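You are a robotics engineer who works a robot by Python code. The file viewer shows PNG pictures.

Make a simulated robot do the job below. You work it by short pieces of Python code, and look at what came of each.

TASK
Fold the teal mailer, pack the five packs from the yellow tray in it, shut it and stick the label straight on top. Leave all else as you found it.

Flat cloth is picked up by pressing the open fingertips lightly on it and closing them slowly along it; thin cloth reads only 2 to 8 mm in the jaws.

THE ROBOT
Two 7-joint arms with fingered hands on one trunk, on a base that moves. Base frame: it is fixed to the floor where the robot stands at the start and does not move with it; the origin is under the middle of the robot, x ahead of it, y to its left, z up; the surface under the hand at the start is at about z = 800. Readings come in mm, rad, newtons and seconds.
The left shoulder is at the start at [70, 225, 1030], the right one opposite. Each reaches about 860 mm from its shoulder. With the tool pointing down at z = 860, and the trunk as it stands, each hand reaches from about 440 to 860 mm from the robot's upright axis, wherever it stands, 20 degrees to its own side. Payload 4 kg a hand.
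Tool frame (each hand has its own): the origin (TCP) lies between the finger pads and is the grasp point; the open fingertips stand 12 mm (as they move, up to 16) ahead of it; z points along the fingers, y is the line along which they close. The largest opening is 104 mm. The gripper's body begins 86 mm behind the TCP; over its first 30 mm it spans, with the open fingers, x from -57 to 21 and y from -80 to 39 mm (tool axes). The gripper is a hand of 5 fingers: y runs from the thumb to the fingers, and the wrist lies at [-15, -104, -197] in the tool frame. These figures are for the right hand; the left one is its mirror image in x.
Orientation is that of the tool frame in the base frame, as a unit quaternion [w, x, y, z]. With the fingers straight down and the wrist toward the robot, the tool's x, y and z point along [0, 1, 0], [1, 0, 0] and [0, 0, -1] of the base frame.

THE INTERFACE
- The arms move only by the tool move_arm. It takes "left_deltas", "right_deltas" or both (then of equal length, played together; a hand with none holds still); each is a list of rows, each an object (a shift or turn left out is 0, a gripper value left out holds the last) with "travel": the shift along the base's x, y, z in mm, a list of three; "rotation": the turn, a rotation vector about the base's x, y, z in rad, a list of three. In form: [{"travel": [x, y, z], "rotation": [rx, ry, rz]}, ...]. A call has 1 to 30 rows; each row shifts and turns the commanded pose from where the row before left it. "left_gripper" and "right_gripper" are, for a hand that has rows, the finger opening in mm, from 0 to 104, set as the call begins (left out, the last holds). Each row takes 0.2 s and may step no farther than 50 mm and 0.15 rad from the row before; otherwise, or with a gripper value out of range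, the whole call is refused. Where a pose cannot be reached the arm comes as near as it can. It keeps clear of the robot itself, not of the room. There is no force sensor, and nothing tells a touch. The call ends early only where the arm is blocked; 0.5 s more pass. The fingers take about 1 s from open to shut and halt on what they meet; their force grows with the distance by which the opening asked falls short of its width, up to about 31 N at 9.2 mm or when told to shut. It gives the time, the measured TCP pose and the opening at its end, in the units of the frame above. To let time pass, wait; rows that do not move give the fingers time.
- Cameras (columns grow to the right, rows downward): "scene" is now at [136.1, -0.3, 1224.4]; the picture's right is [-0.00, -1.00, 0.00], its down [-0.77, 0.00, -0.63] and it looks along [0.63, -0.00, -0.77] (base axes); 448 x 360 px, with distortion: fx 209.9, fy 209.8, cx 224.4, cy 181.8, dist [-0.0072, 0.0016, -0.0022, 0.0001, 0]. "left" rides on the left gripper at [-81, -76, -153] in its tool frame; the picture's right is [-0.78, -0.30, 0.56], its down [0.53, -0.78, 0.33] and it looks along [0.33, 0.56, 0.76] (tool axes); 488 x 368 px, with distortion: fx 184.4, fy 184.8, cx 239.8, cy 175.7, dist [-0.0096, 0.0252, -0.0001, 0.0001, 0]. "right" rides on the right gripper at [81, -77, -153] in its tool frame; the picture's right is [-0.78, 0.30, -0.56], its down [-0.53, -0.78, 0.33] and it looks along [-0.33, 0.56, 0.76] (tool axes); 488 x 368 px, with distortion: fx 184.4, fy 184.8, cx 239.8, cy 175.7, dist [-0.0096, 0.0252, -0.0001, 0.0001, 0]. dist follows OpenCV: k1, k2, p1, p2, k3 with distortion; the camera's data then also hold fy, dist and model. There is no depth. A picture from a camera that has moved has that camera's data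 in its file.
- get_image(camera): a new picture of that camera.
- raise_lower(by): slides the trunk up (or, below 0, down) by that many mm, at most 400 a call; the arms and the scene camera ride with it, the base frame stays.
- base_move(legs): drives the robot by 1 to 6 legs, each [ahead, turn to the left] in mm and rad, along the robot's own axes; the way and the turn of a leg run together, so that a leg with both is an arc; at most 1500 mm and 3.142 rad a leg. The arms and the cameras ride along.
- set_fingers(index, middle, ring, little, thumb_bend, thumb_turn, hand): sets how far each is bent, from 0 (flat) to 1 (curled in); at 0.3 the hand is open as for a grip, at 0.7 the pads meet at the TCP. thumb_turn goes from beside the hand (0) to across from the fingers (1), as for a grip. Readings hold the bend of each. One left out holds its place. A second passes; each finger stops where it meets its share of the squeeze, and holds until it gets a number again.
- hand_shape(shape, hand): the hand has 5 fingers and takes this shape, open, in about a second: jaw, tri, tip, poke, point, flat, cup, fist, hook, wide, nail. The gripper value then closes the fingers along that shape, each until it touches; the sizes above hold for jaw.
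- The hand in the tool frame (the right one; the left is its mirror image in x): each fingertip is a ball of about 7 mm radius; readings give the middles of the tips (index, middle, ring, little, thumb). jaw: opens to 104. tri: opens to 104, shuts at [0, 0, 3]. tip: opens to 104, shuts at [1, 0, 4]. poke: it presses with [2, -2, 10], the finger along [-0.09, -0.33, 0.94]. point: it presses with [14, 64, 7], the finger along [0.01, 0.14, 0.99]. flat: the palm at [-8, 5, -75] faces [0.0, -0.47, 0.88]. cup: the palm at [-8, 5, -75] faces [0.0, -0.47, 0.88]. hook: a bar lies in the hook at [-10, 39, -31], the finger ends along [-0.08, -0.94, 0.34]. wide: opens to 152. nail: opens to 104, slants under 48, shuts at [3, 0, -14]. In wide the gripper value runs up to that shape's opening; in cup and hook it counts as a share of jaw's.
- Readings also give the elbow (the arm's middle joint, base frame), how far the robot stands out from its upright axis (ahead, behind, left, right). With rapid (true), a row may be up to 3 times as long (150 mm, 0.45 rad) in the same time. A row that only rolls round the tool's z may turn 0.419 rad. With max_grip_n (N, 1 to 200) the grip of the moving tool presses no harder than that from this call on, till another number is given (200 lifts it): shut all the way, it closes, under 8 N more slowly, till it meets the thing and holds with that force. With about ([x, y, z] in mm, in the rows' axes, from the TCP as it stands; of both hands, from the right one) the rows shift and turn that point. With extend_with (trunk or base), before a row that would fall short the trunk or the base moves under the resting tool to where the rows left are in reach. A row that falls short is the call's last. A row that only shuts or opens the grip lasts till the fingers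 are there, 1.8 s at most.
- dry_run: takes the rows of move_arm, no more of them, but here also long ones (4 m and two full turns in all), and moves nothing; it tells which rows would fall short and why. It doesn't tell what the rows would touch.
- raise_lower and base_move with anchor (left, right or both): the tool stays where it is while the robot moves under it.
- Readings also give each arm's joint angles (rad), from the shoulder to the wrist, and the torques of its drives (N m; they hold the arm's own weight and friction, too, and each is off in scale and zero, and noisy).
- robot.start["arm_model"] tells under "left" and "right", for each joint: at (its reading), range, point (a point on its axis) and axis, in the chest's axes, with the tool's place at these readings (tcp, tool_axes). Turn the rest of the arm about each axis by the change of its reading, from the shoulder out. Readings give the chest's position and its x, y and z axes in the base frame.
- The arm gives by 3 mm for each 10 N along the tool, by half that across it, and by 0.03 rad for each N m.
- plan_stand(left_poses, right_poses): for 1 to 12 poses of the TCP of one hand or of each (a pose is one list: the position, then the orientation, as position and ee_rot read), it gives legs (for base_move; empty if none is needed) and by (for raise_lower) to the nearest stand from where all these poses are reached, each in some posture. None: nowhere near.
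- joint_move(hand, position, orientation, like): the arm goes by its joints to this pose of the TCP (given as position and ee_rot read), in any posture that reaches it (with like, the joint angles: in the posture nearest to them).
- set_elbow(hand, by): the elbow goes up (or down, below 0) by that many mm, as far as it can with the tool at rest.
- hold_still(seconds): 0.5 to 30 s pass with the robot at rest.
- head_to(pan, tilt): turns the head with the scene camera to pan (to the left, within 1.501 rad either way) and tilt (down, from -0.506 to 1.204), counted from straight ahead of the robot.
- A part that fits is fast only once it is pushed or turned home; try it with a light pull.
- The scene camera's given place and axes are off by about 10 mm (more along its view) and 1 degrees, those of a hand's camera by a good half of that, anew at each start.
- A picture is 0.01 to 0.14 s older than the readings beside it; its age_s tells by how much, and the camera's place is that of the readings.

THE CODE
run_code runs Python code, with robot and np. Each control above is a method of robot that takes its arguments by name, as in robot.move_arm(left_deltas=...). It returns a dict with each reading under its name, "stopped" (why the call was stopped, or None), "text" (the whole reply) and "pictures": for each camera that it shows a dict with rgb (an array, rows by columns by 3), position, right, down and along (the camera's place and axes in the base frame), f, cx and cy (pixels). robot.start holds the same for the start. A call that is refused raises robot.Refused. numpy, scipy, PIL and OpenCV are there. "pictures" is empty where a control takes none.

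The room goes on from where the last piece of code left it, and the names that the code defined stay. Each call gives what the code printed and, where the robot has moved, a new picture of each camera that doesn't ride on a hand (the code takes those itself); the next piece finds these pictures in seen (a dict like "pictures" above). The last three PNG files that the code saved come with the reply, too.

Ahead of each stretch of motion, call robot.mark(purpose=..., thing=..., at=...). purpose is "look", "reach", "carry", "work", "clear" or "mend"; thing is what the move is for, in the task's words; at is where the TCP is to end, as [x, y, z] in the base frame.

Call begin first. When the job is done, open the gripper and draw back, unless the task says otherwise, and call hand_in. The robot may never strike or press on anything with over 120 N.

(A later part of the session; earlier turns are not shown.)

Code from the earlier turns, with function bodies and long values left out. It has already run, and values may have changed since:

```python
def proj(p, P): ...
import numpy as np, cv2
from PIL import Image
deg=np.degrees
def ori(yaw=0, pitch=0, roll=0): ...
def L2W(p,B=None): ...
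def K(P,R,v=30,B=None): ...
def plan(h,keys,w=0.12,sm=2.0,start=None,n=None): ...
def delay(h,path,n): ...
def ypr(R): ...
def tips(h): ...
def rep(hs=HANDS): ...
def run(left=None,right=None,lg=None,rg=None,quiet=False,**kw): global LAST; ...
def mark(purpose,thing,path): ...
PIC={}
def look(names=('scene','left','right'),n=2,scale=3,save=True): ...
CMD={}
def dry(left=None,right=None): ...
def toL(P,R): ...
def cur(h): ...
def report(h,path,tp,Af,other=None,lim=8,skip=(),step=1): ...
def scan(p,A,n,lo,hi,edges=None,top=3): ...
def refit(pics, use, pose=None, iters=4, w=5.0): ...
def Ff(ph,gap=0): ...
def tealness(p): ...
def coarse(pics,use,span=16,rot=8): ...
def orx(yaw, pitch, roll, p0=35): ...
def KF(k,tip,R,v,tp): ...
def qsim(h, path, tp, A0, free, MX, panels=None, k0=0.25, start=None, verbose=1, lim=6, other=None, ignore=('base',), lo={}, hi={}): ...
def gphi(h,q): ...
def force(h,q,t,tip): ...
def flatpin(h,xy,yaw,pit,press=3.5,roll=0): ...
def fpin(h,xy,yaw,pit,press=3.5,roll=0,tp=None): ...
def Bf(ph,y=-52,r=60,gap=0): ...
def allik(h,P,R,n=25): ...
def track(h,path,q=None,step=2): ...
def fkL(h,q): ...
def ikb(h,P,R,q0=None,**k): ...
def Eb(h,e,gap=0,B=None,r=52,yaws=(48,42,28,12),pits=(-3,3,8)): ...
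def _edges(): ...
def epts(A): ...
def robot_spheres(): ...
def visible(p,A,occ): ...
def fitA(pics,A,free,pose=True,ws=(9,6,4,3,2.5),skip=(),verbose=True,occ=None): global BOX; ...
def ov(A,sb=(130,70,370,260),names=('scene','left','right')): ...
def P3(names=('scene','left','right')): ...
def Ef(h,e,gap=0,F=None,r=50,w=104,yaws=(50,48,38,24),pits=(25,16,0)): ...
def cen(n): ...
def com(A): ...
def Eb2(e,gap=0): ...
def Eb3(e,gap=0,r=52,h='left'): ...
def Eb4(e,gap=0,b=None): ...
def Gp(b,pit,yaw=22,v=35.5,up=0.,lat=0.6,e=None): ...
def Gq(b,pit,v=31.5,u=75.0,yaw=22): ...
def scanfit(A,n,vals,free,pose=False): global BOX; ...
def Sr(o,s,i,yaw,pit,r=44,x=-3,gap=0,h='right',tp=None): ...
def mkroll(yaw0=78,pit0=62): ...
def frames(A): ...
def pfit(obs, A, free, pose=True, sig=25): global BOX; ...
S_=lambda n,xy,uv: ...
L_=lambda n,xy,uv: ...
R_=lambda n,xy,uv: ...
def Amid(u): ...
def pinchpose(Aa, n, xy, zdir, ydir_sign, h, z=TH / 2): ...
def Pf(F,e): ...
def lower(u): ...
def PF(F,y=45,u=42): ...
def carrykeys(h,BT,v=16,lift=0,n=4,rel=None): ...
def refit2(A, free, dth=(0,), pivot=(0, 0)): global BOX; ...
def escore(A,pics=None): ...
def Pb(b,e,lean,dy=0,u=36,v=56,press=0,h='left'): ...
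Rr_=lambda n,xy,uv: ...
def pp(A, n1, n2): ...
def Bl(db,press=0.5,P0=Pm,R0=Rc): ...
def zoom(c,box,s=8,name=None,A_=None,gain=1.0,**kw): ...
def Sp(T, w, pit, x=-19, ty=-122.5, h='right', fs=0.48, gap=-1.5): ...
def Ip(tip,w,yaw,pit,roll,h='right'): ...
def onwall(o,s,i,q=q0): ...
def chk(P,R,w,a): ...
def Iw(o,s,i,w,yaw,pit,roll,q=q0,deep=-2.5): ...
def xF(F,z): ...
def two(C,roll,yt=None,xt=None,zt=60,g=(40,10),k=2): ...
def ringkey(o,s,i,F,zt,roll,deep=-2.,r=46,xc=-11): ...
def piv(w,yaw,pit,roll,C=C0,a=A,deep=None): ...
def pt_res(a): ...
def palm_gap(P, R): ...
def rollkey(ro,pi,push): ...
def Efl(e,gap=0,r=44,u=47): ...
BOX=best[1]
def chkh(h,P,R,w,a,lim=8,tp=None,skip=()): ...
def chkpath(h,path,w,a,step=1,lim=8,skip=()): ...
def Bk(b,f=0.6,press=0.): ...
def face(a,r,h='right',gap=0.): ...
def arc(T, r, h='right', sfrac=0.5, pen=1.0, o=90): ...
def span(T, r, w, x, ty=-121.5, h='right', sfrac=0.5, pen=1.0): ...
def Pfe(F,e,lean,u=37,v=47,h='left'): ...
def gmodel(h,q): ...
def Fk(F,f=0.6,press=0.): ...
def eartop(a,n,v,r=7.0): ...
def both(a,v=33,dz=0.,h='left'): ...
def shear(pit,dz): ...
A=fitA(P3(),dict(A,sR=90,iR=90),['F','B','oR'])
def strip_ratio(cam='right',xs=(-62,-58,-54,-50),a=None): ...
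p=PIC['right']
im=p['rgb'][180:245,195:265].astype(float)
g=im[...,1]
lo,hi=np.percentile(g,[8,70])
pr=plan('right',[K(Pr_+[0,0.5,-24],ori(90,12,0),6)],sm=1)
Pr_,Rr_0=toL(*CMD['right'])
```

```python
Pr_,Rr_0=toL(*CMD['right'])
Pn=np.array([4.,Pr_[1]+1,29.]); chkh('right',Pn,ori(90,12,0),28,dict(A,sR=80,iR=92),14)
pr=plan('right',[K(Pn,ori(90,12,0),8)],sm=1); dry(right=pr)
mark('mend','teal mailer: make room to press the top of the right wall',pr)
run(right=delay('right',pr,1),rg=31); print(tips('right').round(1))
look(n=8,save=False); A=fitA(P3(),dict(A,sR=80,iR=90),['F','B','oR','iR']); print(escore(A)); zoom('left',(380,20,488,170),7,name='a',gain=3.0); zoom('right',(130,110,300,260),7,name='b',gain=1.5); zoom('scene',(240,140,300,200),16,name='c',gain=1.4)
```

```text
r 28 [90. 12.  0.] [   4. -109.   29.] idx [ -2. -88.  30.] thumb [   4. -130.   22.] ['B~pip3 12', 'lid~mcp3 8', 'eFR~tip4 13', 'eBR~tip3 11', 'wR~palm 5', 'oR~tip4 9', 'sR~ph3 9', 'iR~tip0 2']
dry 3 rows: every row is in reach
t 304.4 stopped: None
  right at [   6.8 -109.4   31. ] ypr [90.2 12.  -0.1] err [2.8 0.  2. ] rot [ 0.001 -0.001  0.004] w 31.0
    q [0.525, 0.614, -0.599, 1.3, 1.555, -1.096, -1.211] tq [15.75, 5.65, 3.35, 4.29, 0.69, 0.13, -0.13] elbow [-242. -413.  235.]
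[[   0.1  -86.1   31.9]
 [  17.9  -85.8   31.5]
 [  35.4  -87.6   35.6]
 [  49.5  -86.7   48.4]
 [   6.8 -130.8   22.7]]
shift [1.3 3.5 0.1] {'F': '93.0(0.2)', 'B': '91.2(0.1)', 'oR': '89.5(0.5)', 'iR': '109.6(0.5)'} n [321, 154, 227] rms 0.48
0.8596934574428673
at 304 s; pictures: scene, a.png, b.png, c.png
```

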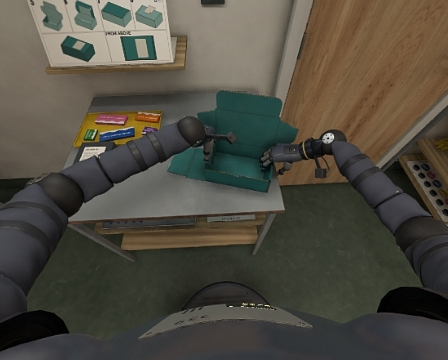

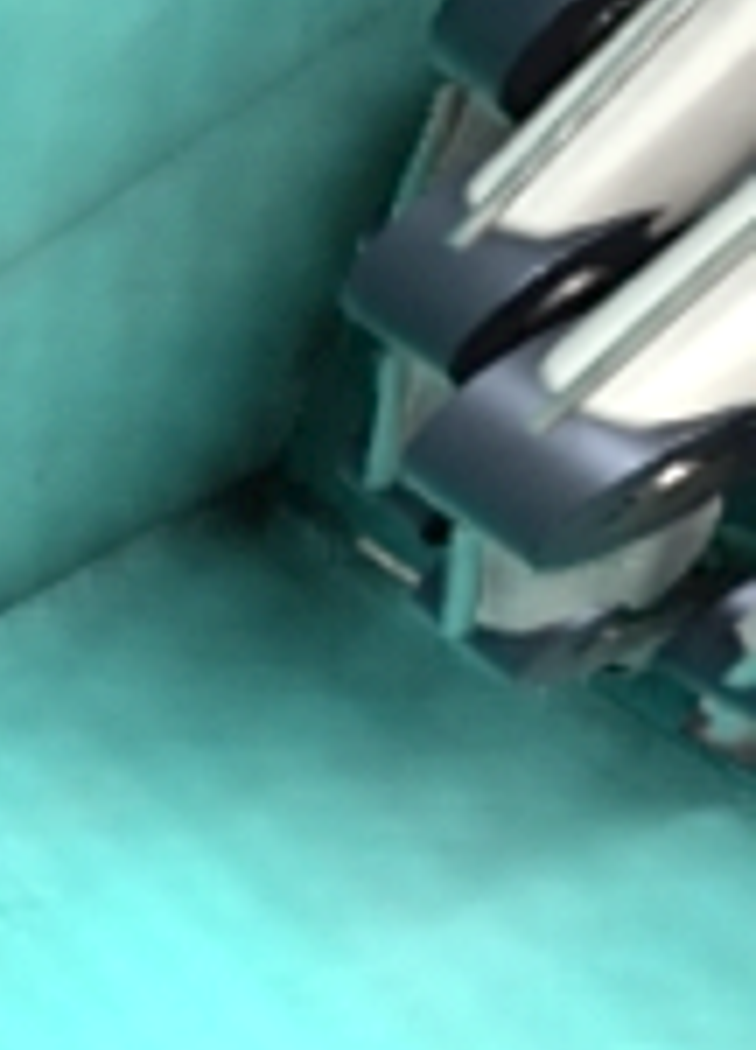

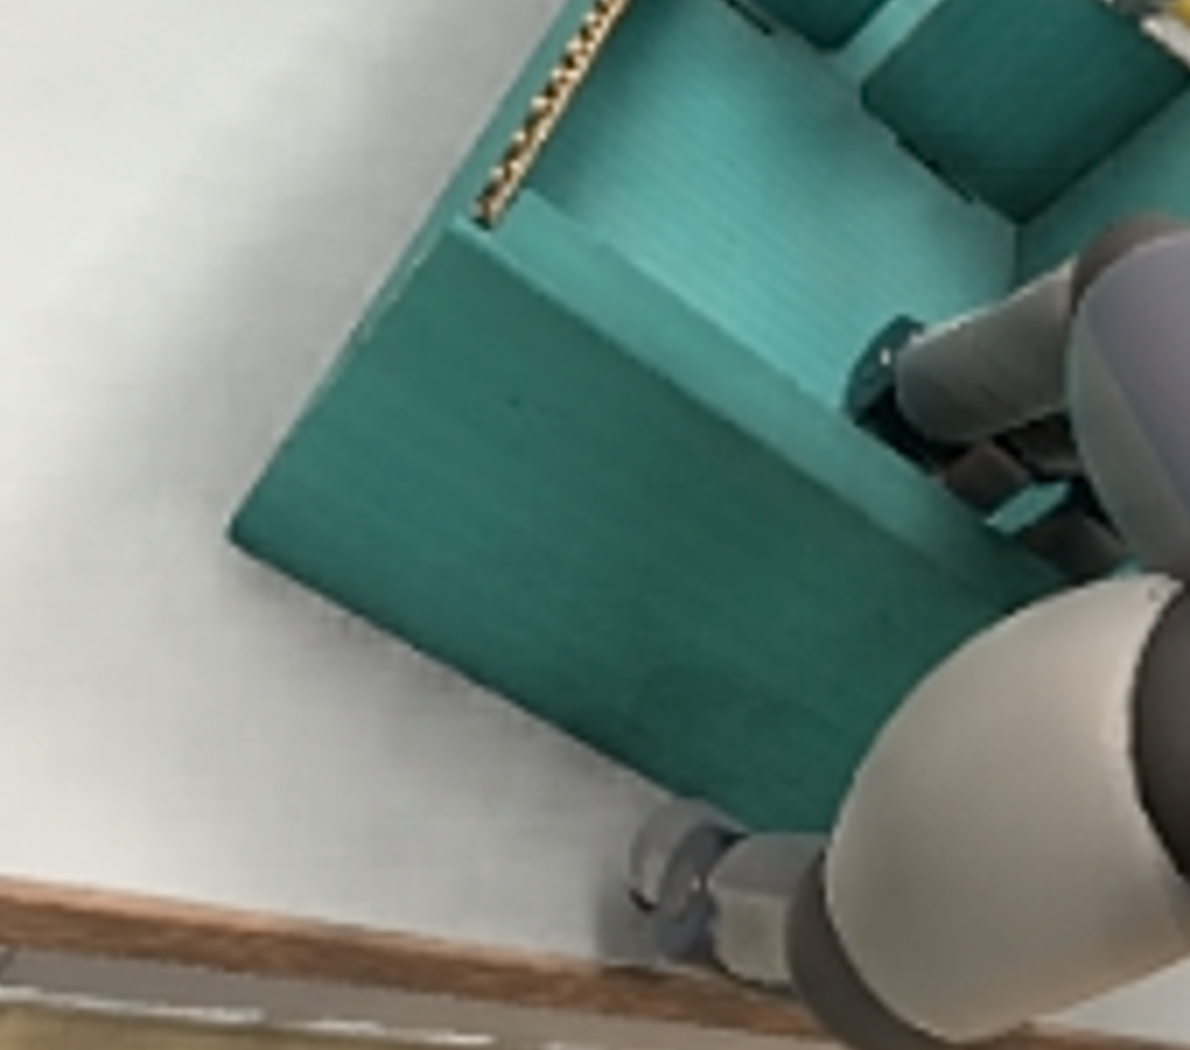

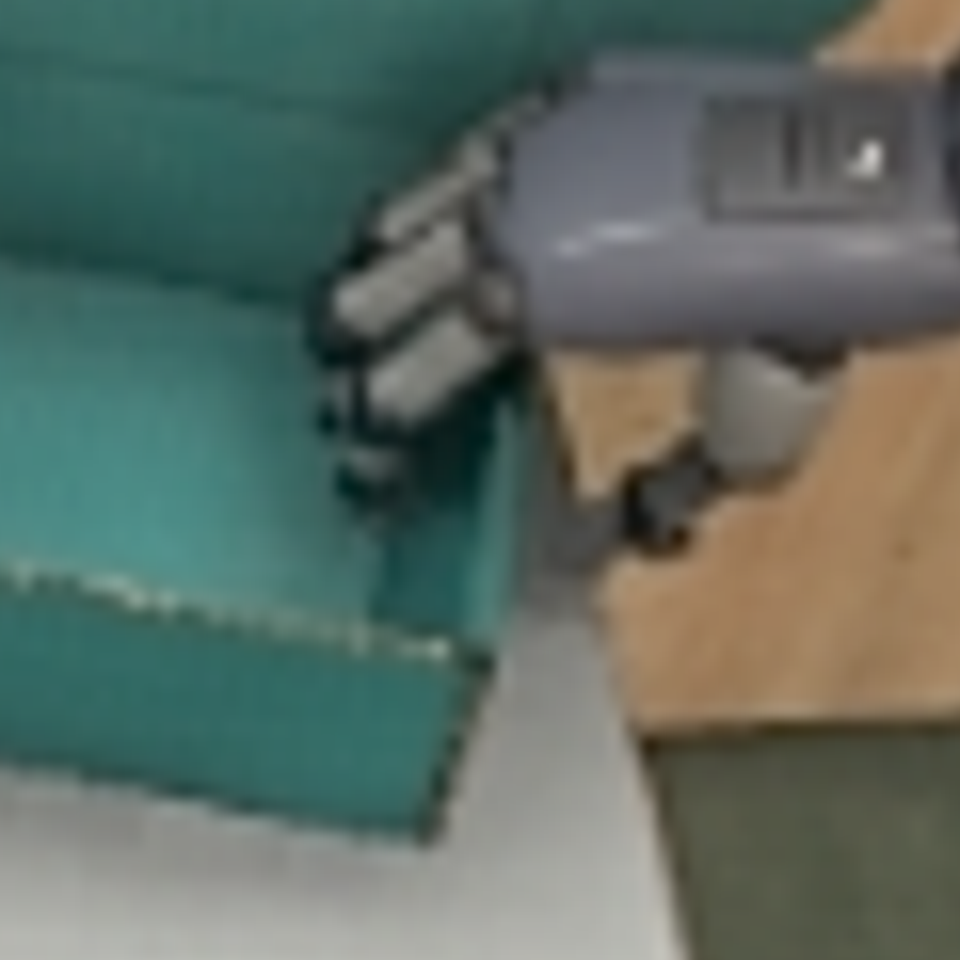

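```python
A=fitA(P3(),dict(A,sR=80,iR=90,oR=90),['F','B']); print(escore(A), toL(*CMD['right'])[0].round(1))
mark('work','teal mailer: press the right inner wall out against the ears',[CMD['right']])
run(right=[CMD['right']],rg=0,max_grip_n=24); print(tips('right').round(1))
look(n=8,save=False); A=fitA(P3(),dict(A,sR=78,iR=103,oR=90),['F','B','oR']); print(escore(A)); print(tips('right').round(1))
zoom('left',(400,30,488,150),9,name='a',gain=3.0); zoom('right',(130,110,300,260),7,name='b',gain=1.5,A_=A)
```

```text
shift [-0.  -0.3  0.1] {'F': '93.0(0.2)', 'B': '91.2(0.1)'} n [287, 152, 224] rms 0.49
0.8565762895025484 [   2.3 -112.6   29. ]
t 306.1 stopped: None
  right at [   3.4 -114.7   29. ] ypr [89.9 11.8 -0.1] err [ 1.1 -2.1  0. ] rot [-0.003 -0.002  0.002] w 15.8
    q [0.524, 0.618, -0.599, 1.299, 1.555, -1.098, -1.211] tq [16.2, 3.52, 3.55, 6.21, 1.28, 0.58, 0.04] elbow [-246. -415.  237.]
[[  -2.8  -97.7   29.3]
 [  14.4  -96.5   29.4]
 [  30.9  -94.9   34.5]
 [  46.2  -97.8   45.4]
 [   3.3 -117.8   27. ]]
shift [-0.3  2.2  0.1] {'F': '92.9(0.2)', 'B': '91.0(0.1)', 'oR': '89.9(0.5)'} n [290, 148, 212] rms 0.49
0.8299654561836118
[[  -2.7 -100.    29.3]
 [  14.5  -98.8   29.4]
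 [  31.1  -97.2   34.5]
 [  46.4 -100.1   45.4]
 [   3.4 -120.    27. ]]
at 306 s; pictures: scene, a.png, b.png
```

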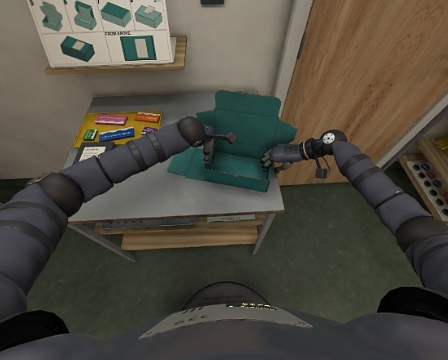

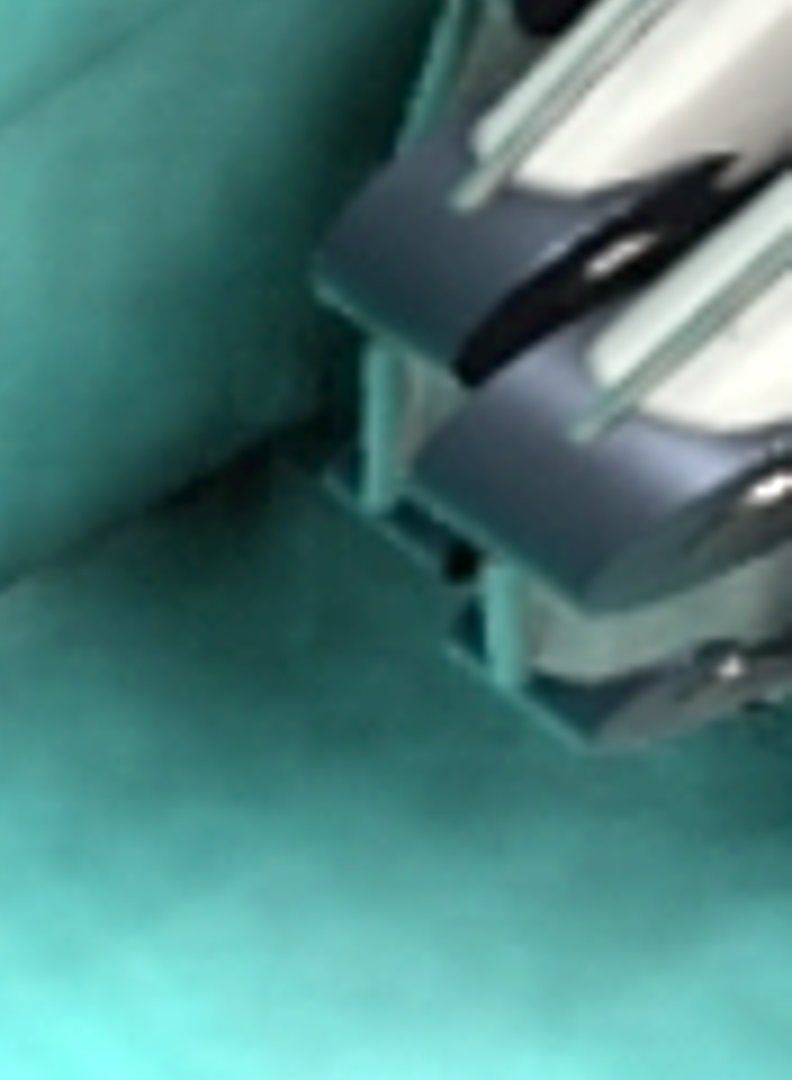

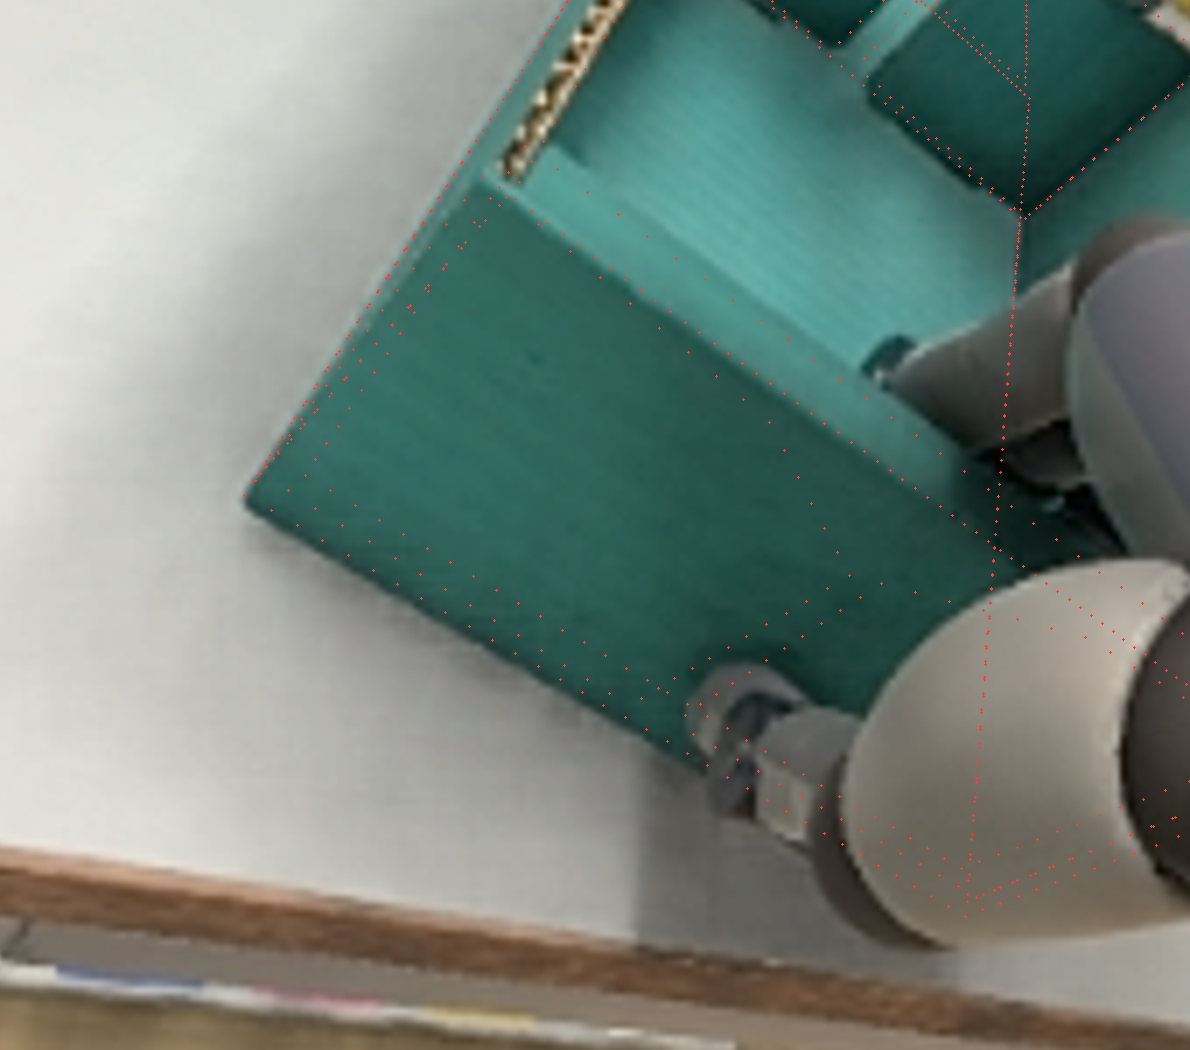

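```python
Pl_,Rl_=toL(*CMD['left'])
pl=plan('left',[K(Pl_+[0,0,14],Rl_,12),K((-25,70,118),ori(4,10,0),30)],w=0.1,sm=1.5)
chkpath('left',pl,62,A); dry(left=pl)
mark('reach','teal mailer: top of the right wall',[K((-56,-108,86),Rl_)[:2]])
run(left=pl,max_grip_n=200,quiet=True)
LAST=robot.hand_shape(shape='poke',hand='left'); rep(); print(LAST['left_fingertips'],LAST['left_bend'])
look(n=4,save=False); A=fitA(P3(),A,['F','B','oR']); print(escore(A)); ov(A)
```

```text
l 62 [ 4.9 -0.8  0. ] [ -2. 111.  82.] idx [ 36. 108.  78.] thumb [-40. 107.  80.] ['eFL~tip4 4', 'eBL~tip0 2', 'wL~pip1 6']
l 62 [ 4.8  0.  -0. ] [ -3. 107.  92.] idx [ 35. 104.  88.] thumb [-42. 104.  89.] []
l 62 [ 4.5  3.8 -0. ] [-12.  93. 103.] idx [ 27.  90. 102.] thumb [-50.  90.  98.] []
l 62 [ 4.1  8.2 -0. ] [-21.  77. 114.] idx [ 17.  73. 116.] thumb [-59.  74. 106.] []
l 62 [ 4. 10.  0.] [-25.  70. 118.] idx [ 13.  67. 121.] thumb [-63.  67. 109.] []
dry 5 rows: every row is in reach
t 310.0 stopped: None
  left at [-25.1  69.5 115.8] ypr [ 4.2 10.  -0.2] err [-0.1 -0.5 -2.2] rot [-0.004  0.     0.003] w 0.0
    q [0.935, 0.379, -1.321, 1.714, 0.265, -1.227, 1.134] tq [19.97, -0.49, 7.81, 4.44, -0.79, 0.4, -0.1] elbow [-355.  319.  282.]
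  right at [   5.1 -114.7   28.8] ypr [89.7 11.8 -0.1] err [ 2.7  0.2 -0.2] rot [-0.003 -0.001  0.   ] w 12.1
    q [0.525, 0.614, -0.6, 1.299, 1.555, -1.096, -1.211] tq [15.22, 5.21, 3.24, 5.07, 0.92, 0.23, -0.04] elbow [-244. -417.  236.]
[[-1.6, 5.2, 3.2], [9.3, -3.1, -41.8], [24.9, -7.0, -49.7], [37.8, -7.8, -54.6], [-10.9, -0.2, -37.9]] [0.69, 0.9, 0.92, 0.92, 1.0, 0.93]
shift [16.2  2.2 -7.5] {'F': '76.6(0.2)', 'B': '91.2(0.1)', 'oR': '89.8(0.3)'} n [253, 184, 165] rms 0.52
0.7335769217363136
at 310 s; pictures: scene, scene.png, left.png, right.png
```

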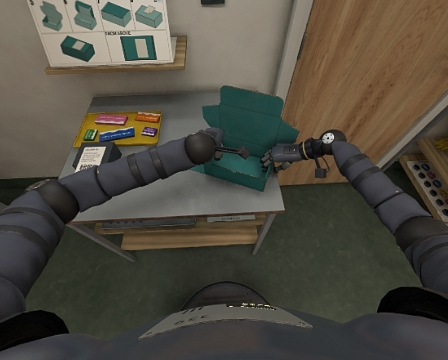

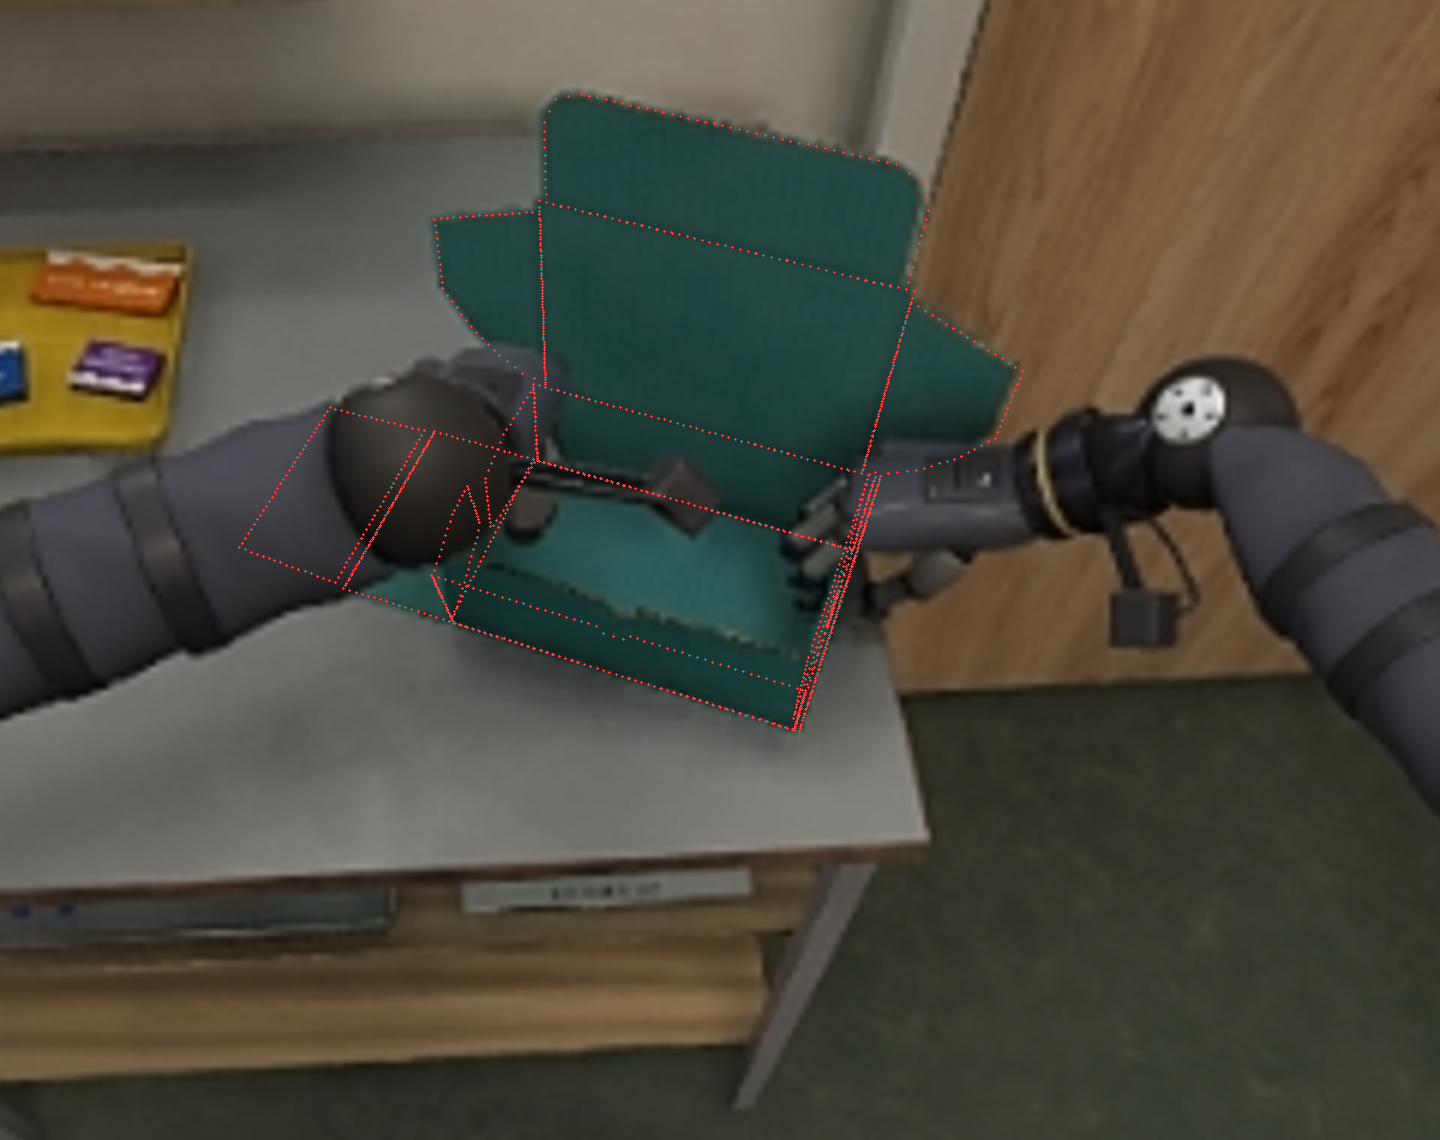

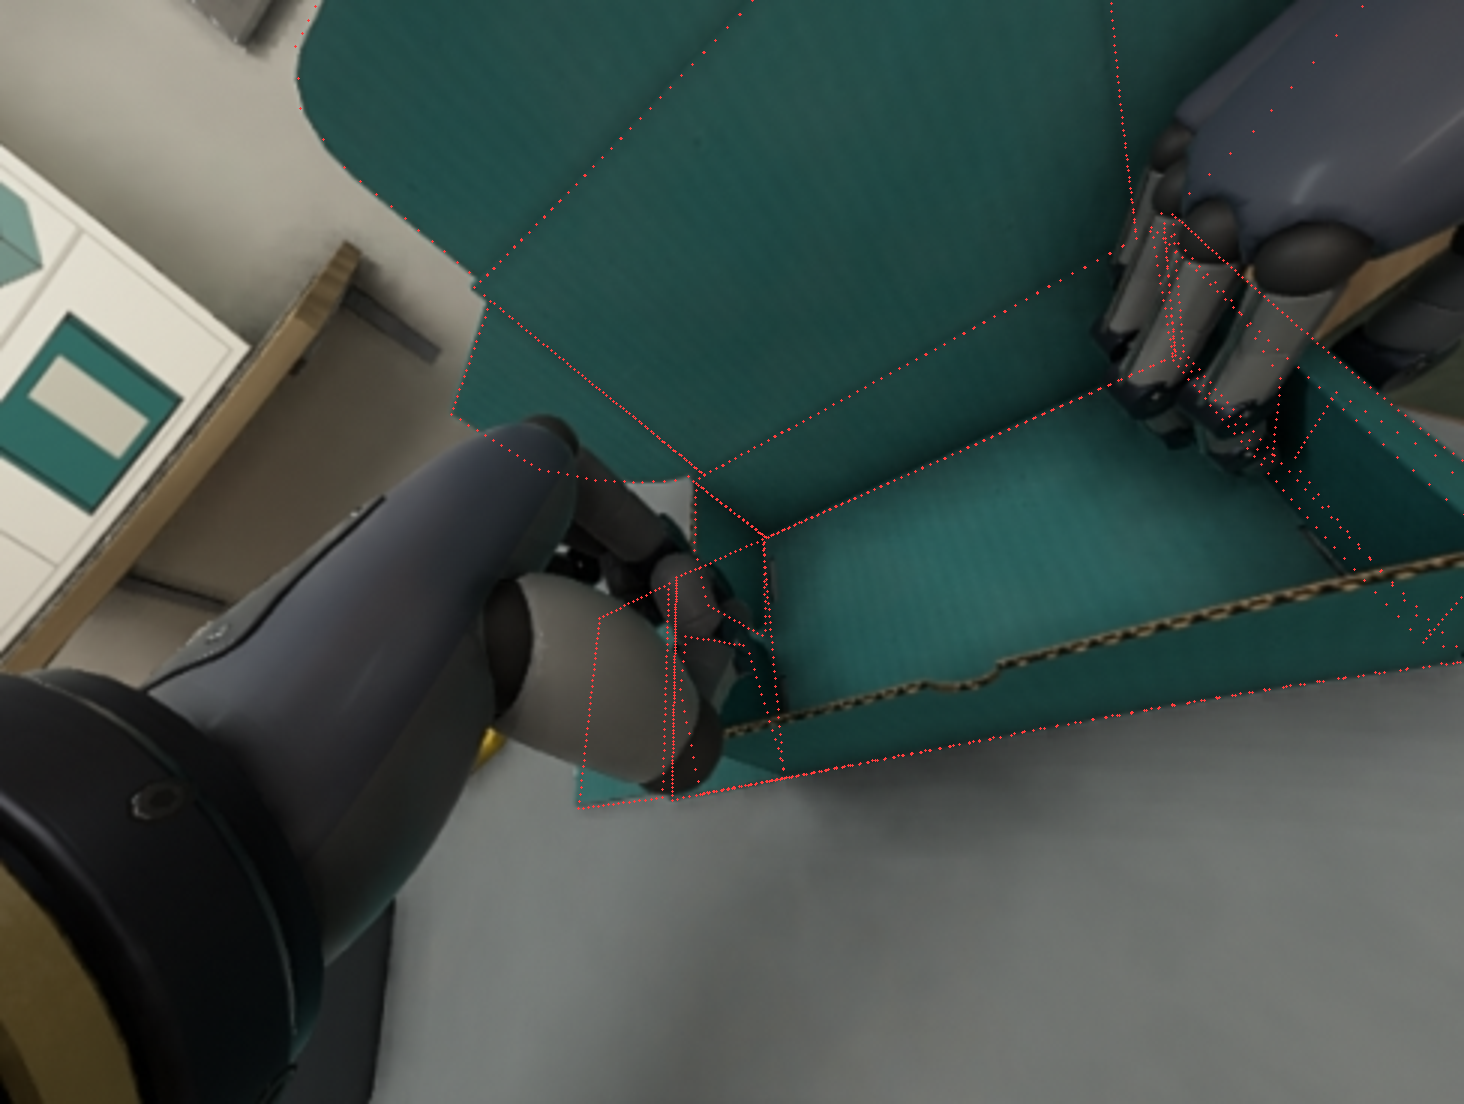

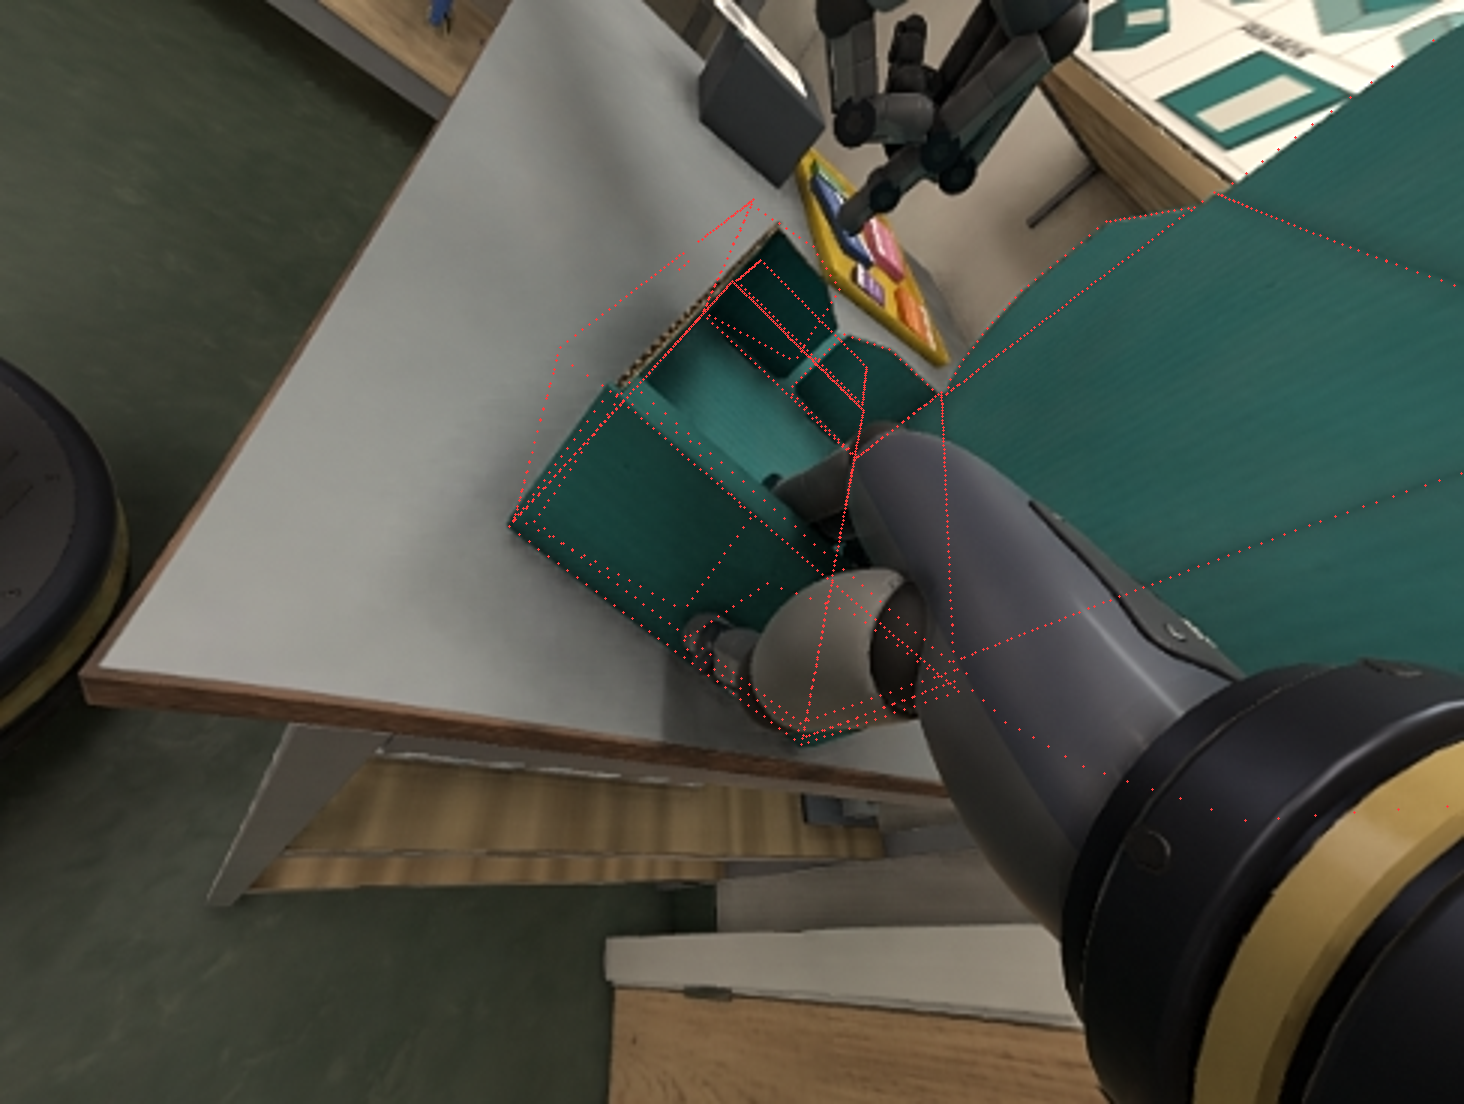

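```python
A=fitA(P3(),dict(A,F=92.5),['F','B','oR','eFL','eBL']); print(escore(A),deg(BOX[3])); rep(('right',)); print(tips('right').round(1))
look(('left',),n=10,save=False); zoom('left',(410,130,480,200),14,name='a',gain=3.0)
tpk=np.array(LAST['left_fingertips'])
def poke(tip,yaw,pit,roll=0,tp=None):
    tp=tpk if tp is None else tp; R=ori(yaw,pit,roll); return np.array(tip,float)-R@tp[0],R
for yaw,pit in ((0,20),(-10,20),(10,20),(0,28)):
    P,R=poke((-56,-108.5,82.6),yaw,pit); chkh('left',P,R,0,A,12,tp=tpk)
P,R=poke((-56,-108.5,96),0,22)
pl=plan('left',[K(P+[-12,40,22],R,34),K(P,R,20)],w=0.1,sm=1.8)
for P_,R_ in pl: chkh('left',*toL(P_,R_),0,A,12,tp=tpk)
dry(left=pl)
```

```text
shift [-0.2  0.8 -0.1] {'F': '92.8(0.2)', 'B': '91.1(0.1)', 'oR': '89.2(0.3)', 'eFL': '86.3(1.0)', 'eBL': '85.8(1.5)'} n [242, 188, 221] rms 0.44
0.9486630021880269 -33.4894681981318
t 310.0 stopped: None
  right at [   4.6 -118.2   28.8] ypr [97.3 11.8 -0.1] err [ 2.6  0.6 -0.2] rot [-0.003 -0.002  0.   ] w 12.1
    q [0.525, 0.614, -0.6, 1.299, 1.555, -1.096, -1.211] tq [15.22, 5.21, 3.24, 5.07, 0.92, 0.23, -0.04] elbow [-202. -451.  236.]
[[  -3.8 -102.1   29.1]
 [  12.5 -100.9   29.7]
 [  30.1 -100.4   32.9]
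 [  45.9 -101.2   43.4]
 [   4.3 -120.2   27.3]]
l 0 [-0. 20.  0.] [ -62. -107.   84.] idx [ -56. -108.   83.] thumb [ -75. -118.  119.] ['F~tip0 6', 'eFR~tip0 4', 'oR~tip0 2', 'sR~tip0 -1', 'iR~tip0 -1', 'HAND pip0~mcp0 14']
l 0 [-10.  20.  -0.] [ -62. -106.   84.] idx [ -56. -108.   83.] thumb [ -76. -114.  119.] ['F~tip0 6', 'eFR~tip0 4', 'oR~tip0 2', 'sR~tip0 -1', 'iR~tip0 -1', 'HAND pip1~mcp0 14']
l 0 [10. 20.  0.] [ -62. -108.   84.] idx [ -56. -108.   83.] thumb [ -73. -121.  119.] ['F~tip0 6', 'eFR~tip0 4', 'oR~tip0 2', 'sR~tip0 -1', 'iR~tip0 -1', 'HAND pip0~mcp0 12']
l 0 [-0. 28.  0.] [ -62. -107.   83.] idx [ -56. -108.   83.] thumb [ -80. -118.  116.] ['F~tip0 6', 'eFR~tip0 4', 'oR~tip0 2', 'sR~tip0 -1', 'iR~tip0 -1', 'HAND mid0~mcp0 18']
l 0 [10.7 11.  -0.1] [-52.  51. 118.] idx [-46.  50. 116.] thumb [-57.  39. 155.] []
l 0 [ 8.3 13.4 -0.2] [-57.  24. 118.] idx [-51.  23. 116.] thumb [-64.  12. 155.] []
l 0 [ 5.2 16.6 -0.3] [-63.  -9. 119.] idx [-57. -10. 117.] thumb [-73. -21. 155.] []
l 0 [ 2.3 19.6 -0.2] [-69. -42. 119.] idx [-63. -43. 117.] thumb [-82. -53. 154.] []
l 0 [ 0.4 21.6 -0. ] [-71. -69. 115.] idx [-65. -71. 114.] thumb [-85. -80. 150.] []
l 0 [-0. 22.  0.] [-68. -88. 107.] idx [-62. -90. 106.] thumb [-82. -99. 142.] ['HAND dip0~mcp0 28']
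l 0 [-0. 22.  0.] [ -64. -102.  100.] idx [ -58. -103.   99.] thumb [ -78. -113.  135.] ['HAND dip0~mcp0 19']
l 0 [-0. 22.  0.] [ -62. -107.   97.] idx [ -56. -108.   96.] thumb [ -76. -118.  132.] ['sR~tip0 12', 'iR~tip0 12', 'HAND dip0~mcp0 17']
dry 8 rows: every row is in reach
at 310 s; pictures: scene, a.png
```

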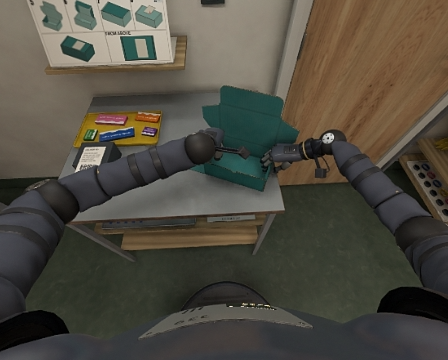

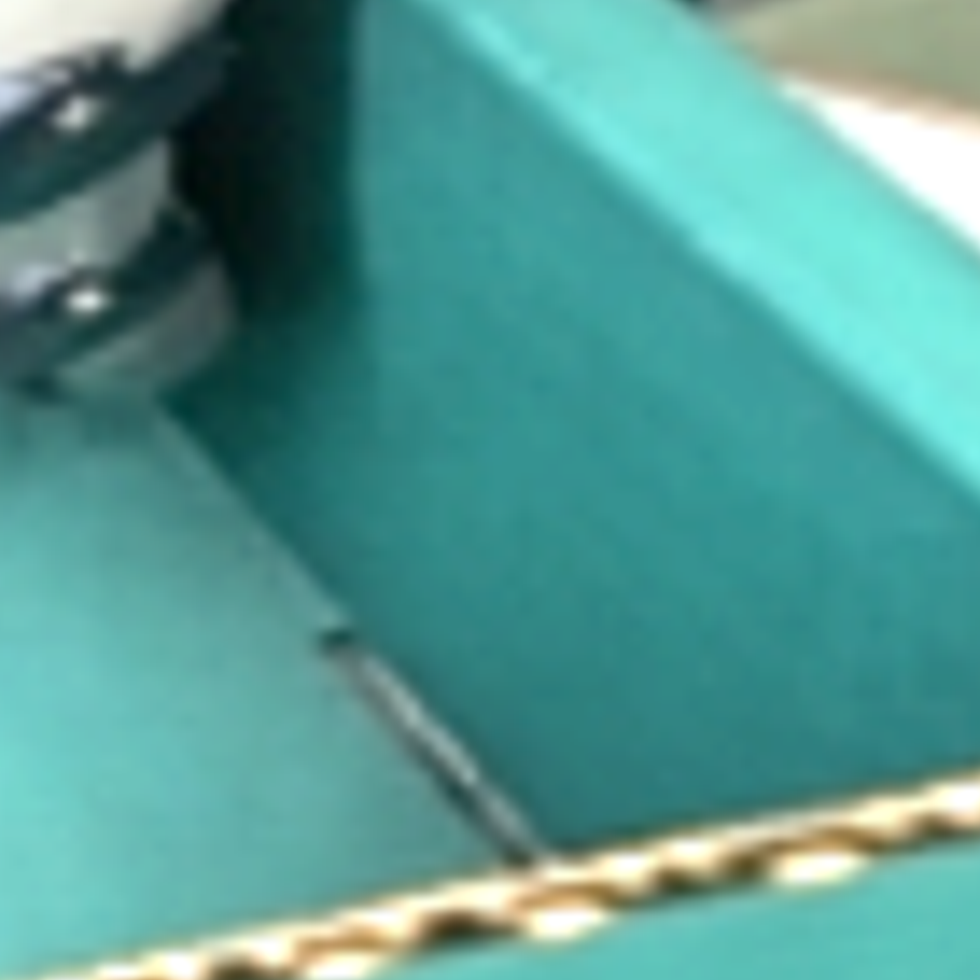

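```python
P,R=poke((-55,-106.5,93),0,22)
pl=plan('left',[K(P+[-12,40,22],R,34),K(P,R,20)],w=0.1,sm=1.8)
run(left=pl); rep(('right',)); t=tips('left'); print(t.round(1))
look(n=4,save=False); A=fitA(P3(),A,['F','B','oR']); print(escore(A)); t=tips('left'); print(t[0].round(1))
pts=[t[0],(t[0][0],t[0][1],77)]
zoom('left',(170,130,330,290),7,name='a',A_=A,gain=1.4,pts=pts); zoom('right',(150,70,300,220),8,name='b',A_=A,gain=1.4,pts=pts); zoom('scene',(230,130,310,200),14,name='c',gain=1.4,pts=pts)
```

```text
t 312.0 stopped: None
  left at [ -61.1 -105.7   92.6] ypr [ 0.2 22.  -0.1] err [-0.  -0.8 -1.4] rot [-0.001  0.     0.003] w 0.0
    q [0.799, 0.11, -1.484, 1.662, -0.147, -1.182, 1.258] tq [16.2, -5.03, 6.51, 5.8, -1.02, 0.45, -0.02] elbow [-394.  176.  236.]
t 312.0 stopped: None
  right at [   4.9 -118.3   28.7] ypr [97.5 11.9  0. ] err [ 2.9  0.4 -0.3] rot [-0.002  0.     0.002] w 10.8
    q [0.525, 0.616, -0.6, 1.304, 1.553, -1.098, -1.204] tq [15.56, 4.91, 3.4, 5.42, 0.96, 0.25, -0.07] elbow [-206. -451.  232.]
[[ -59.9 -107.2   89.9]
 [ -81.4  -97.5  135.1]
 [ -88.6  -81.5  141. ]
 [ -91.1  -68.6  147. ]
 [ -80.1 -112.2  129.8]]
shift [-1.5  0.4  0.2] {'F': '88.9(0.3)', 'B': '91.5(0.1)', 'oR': '98.6(0.6)'} n [285, 200, 116] rms 0.48
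0.838944646486848
[ -58.8 -107.4   89.9]
at 312 s; pictures: scene, a.png, b.png, c.png
```

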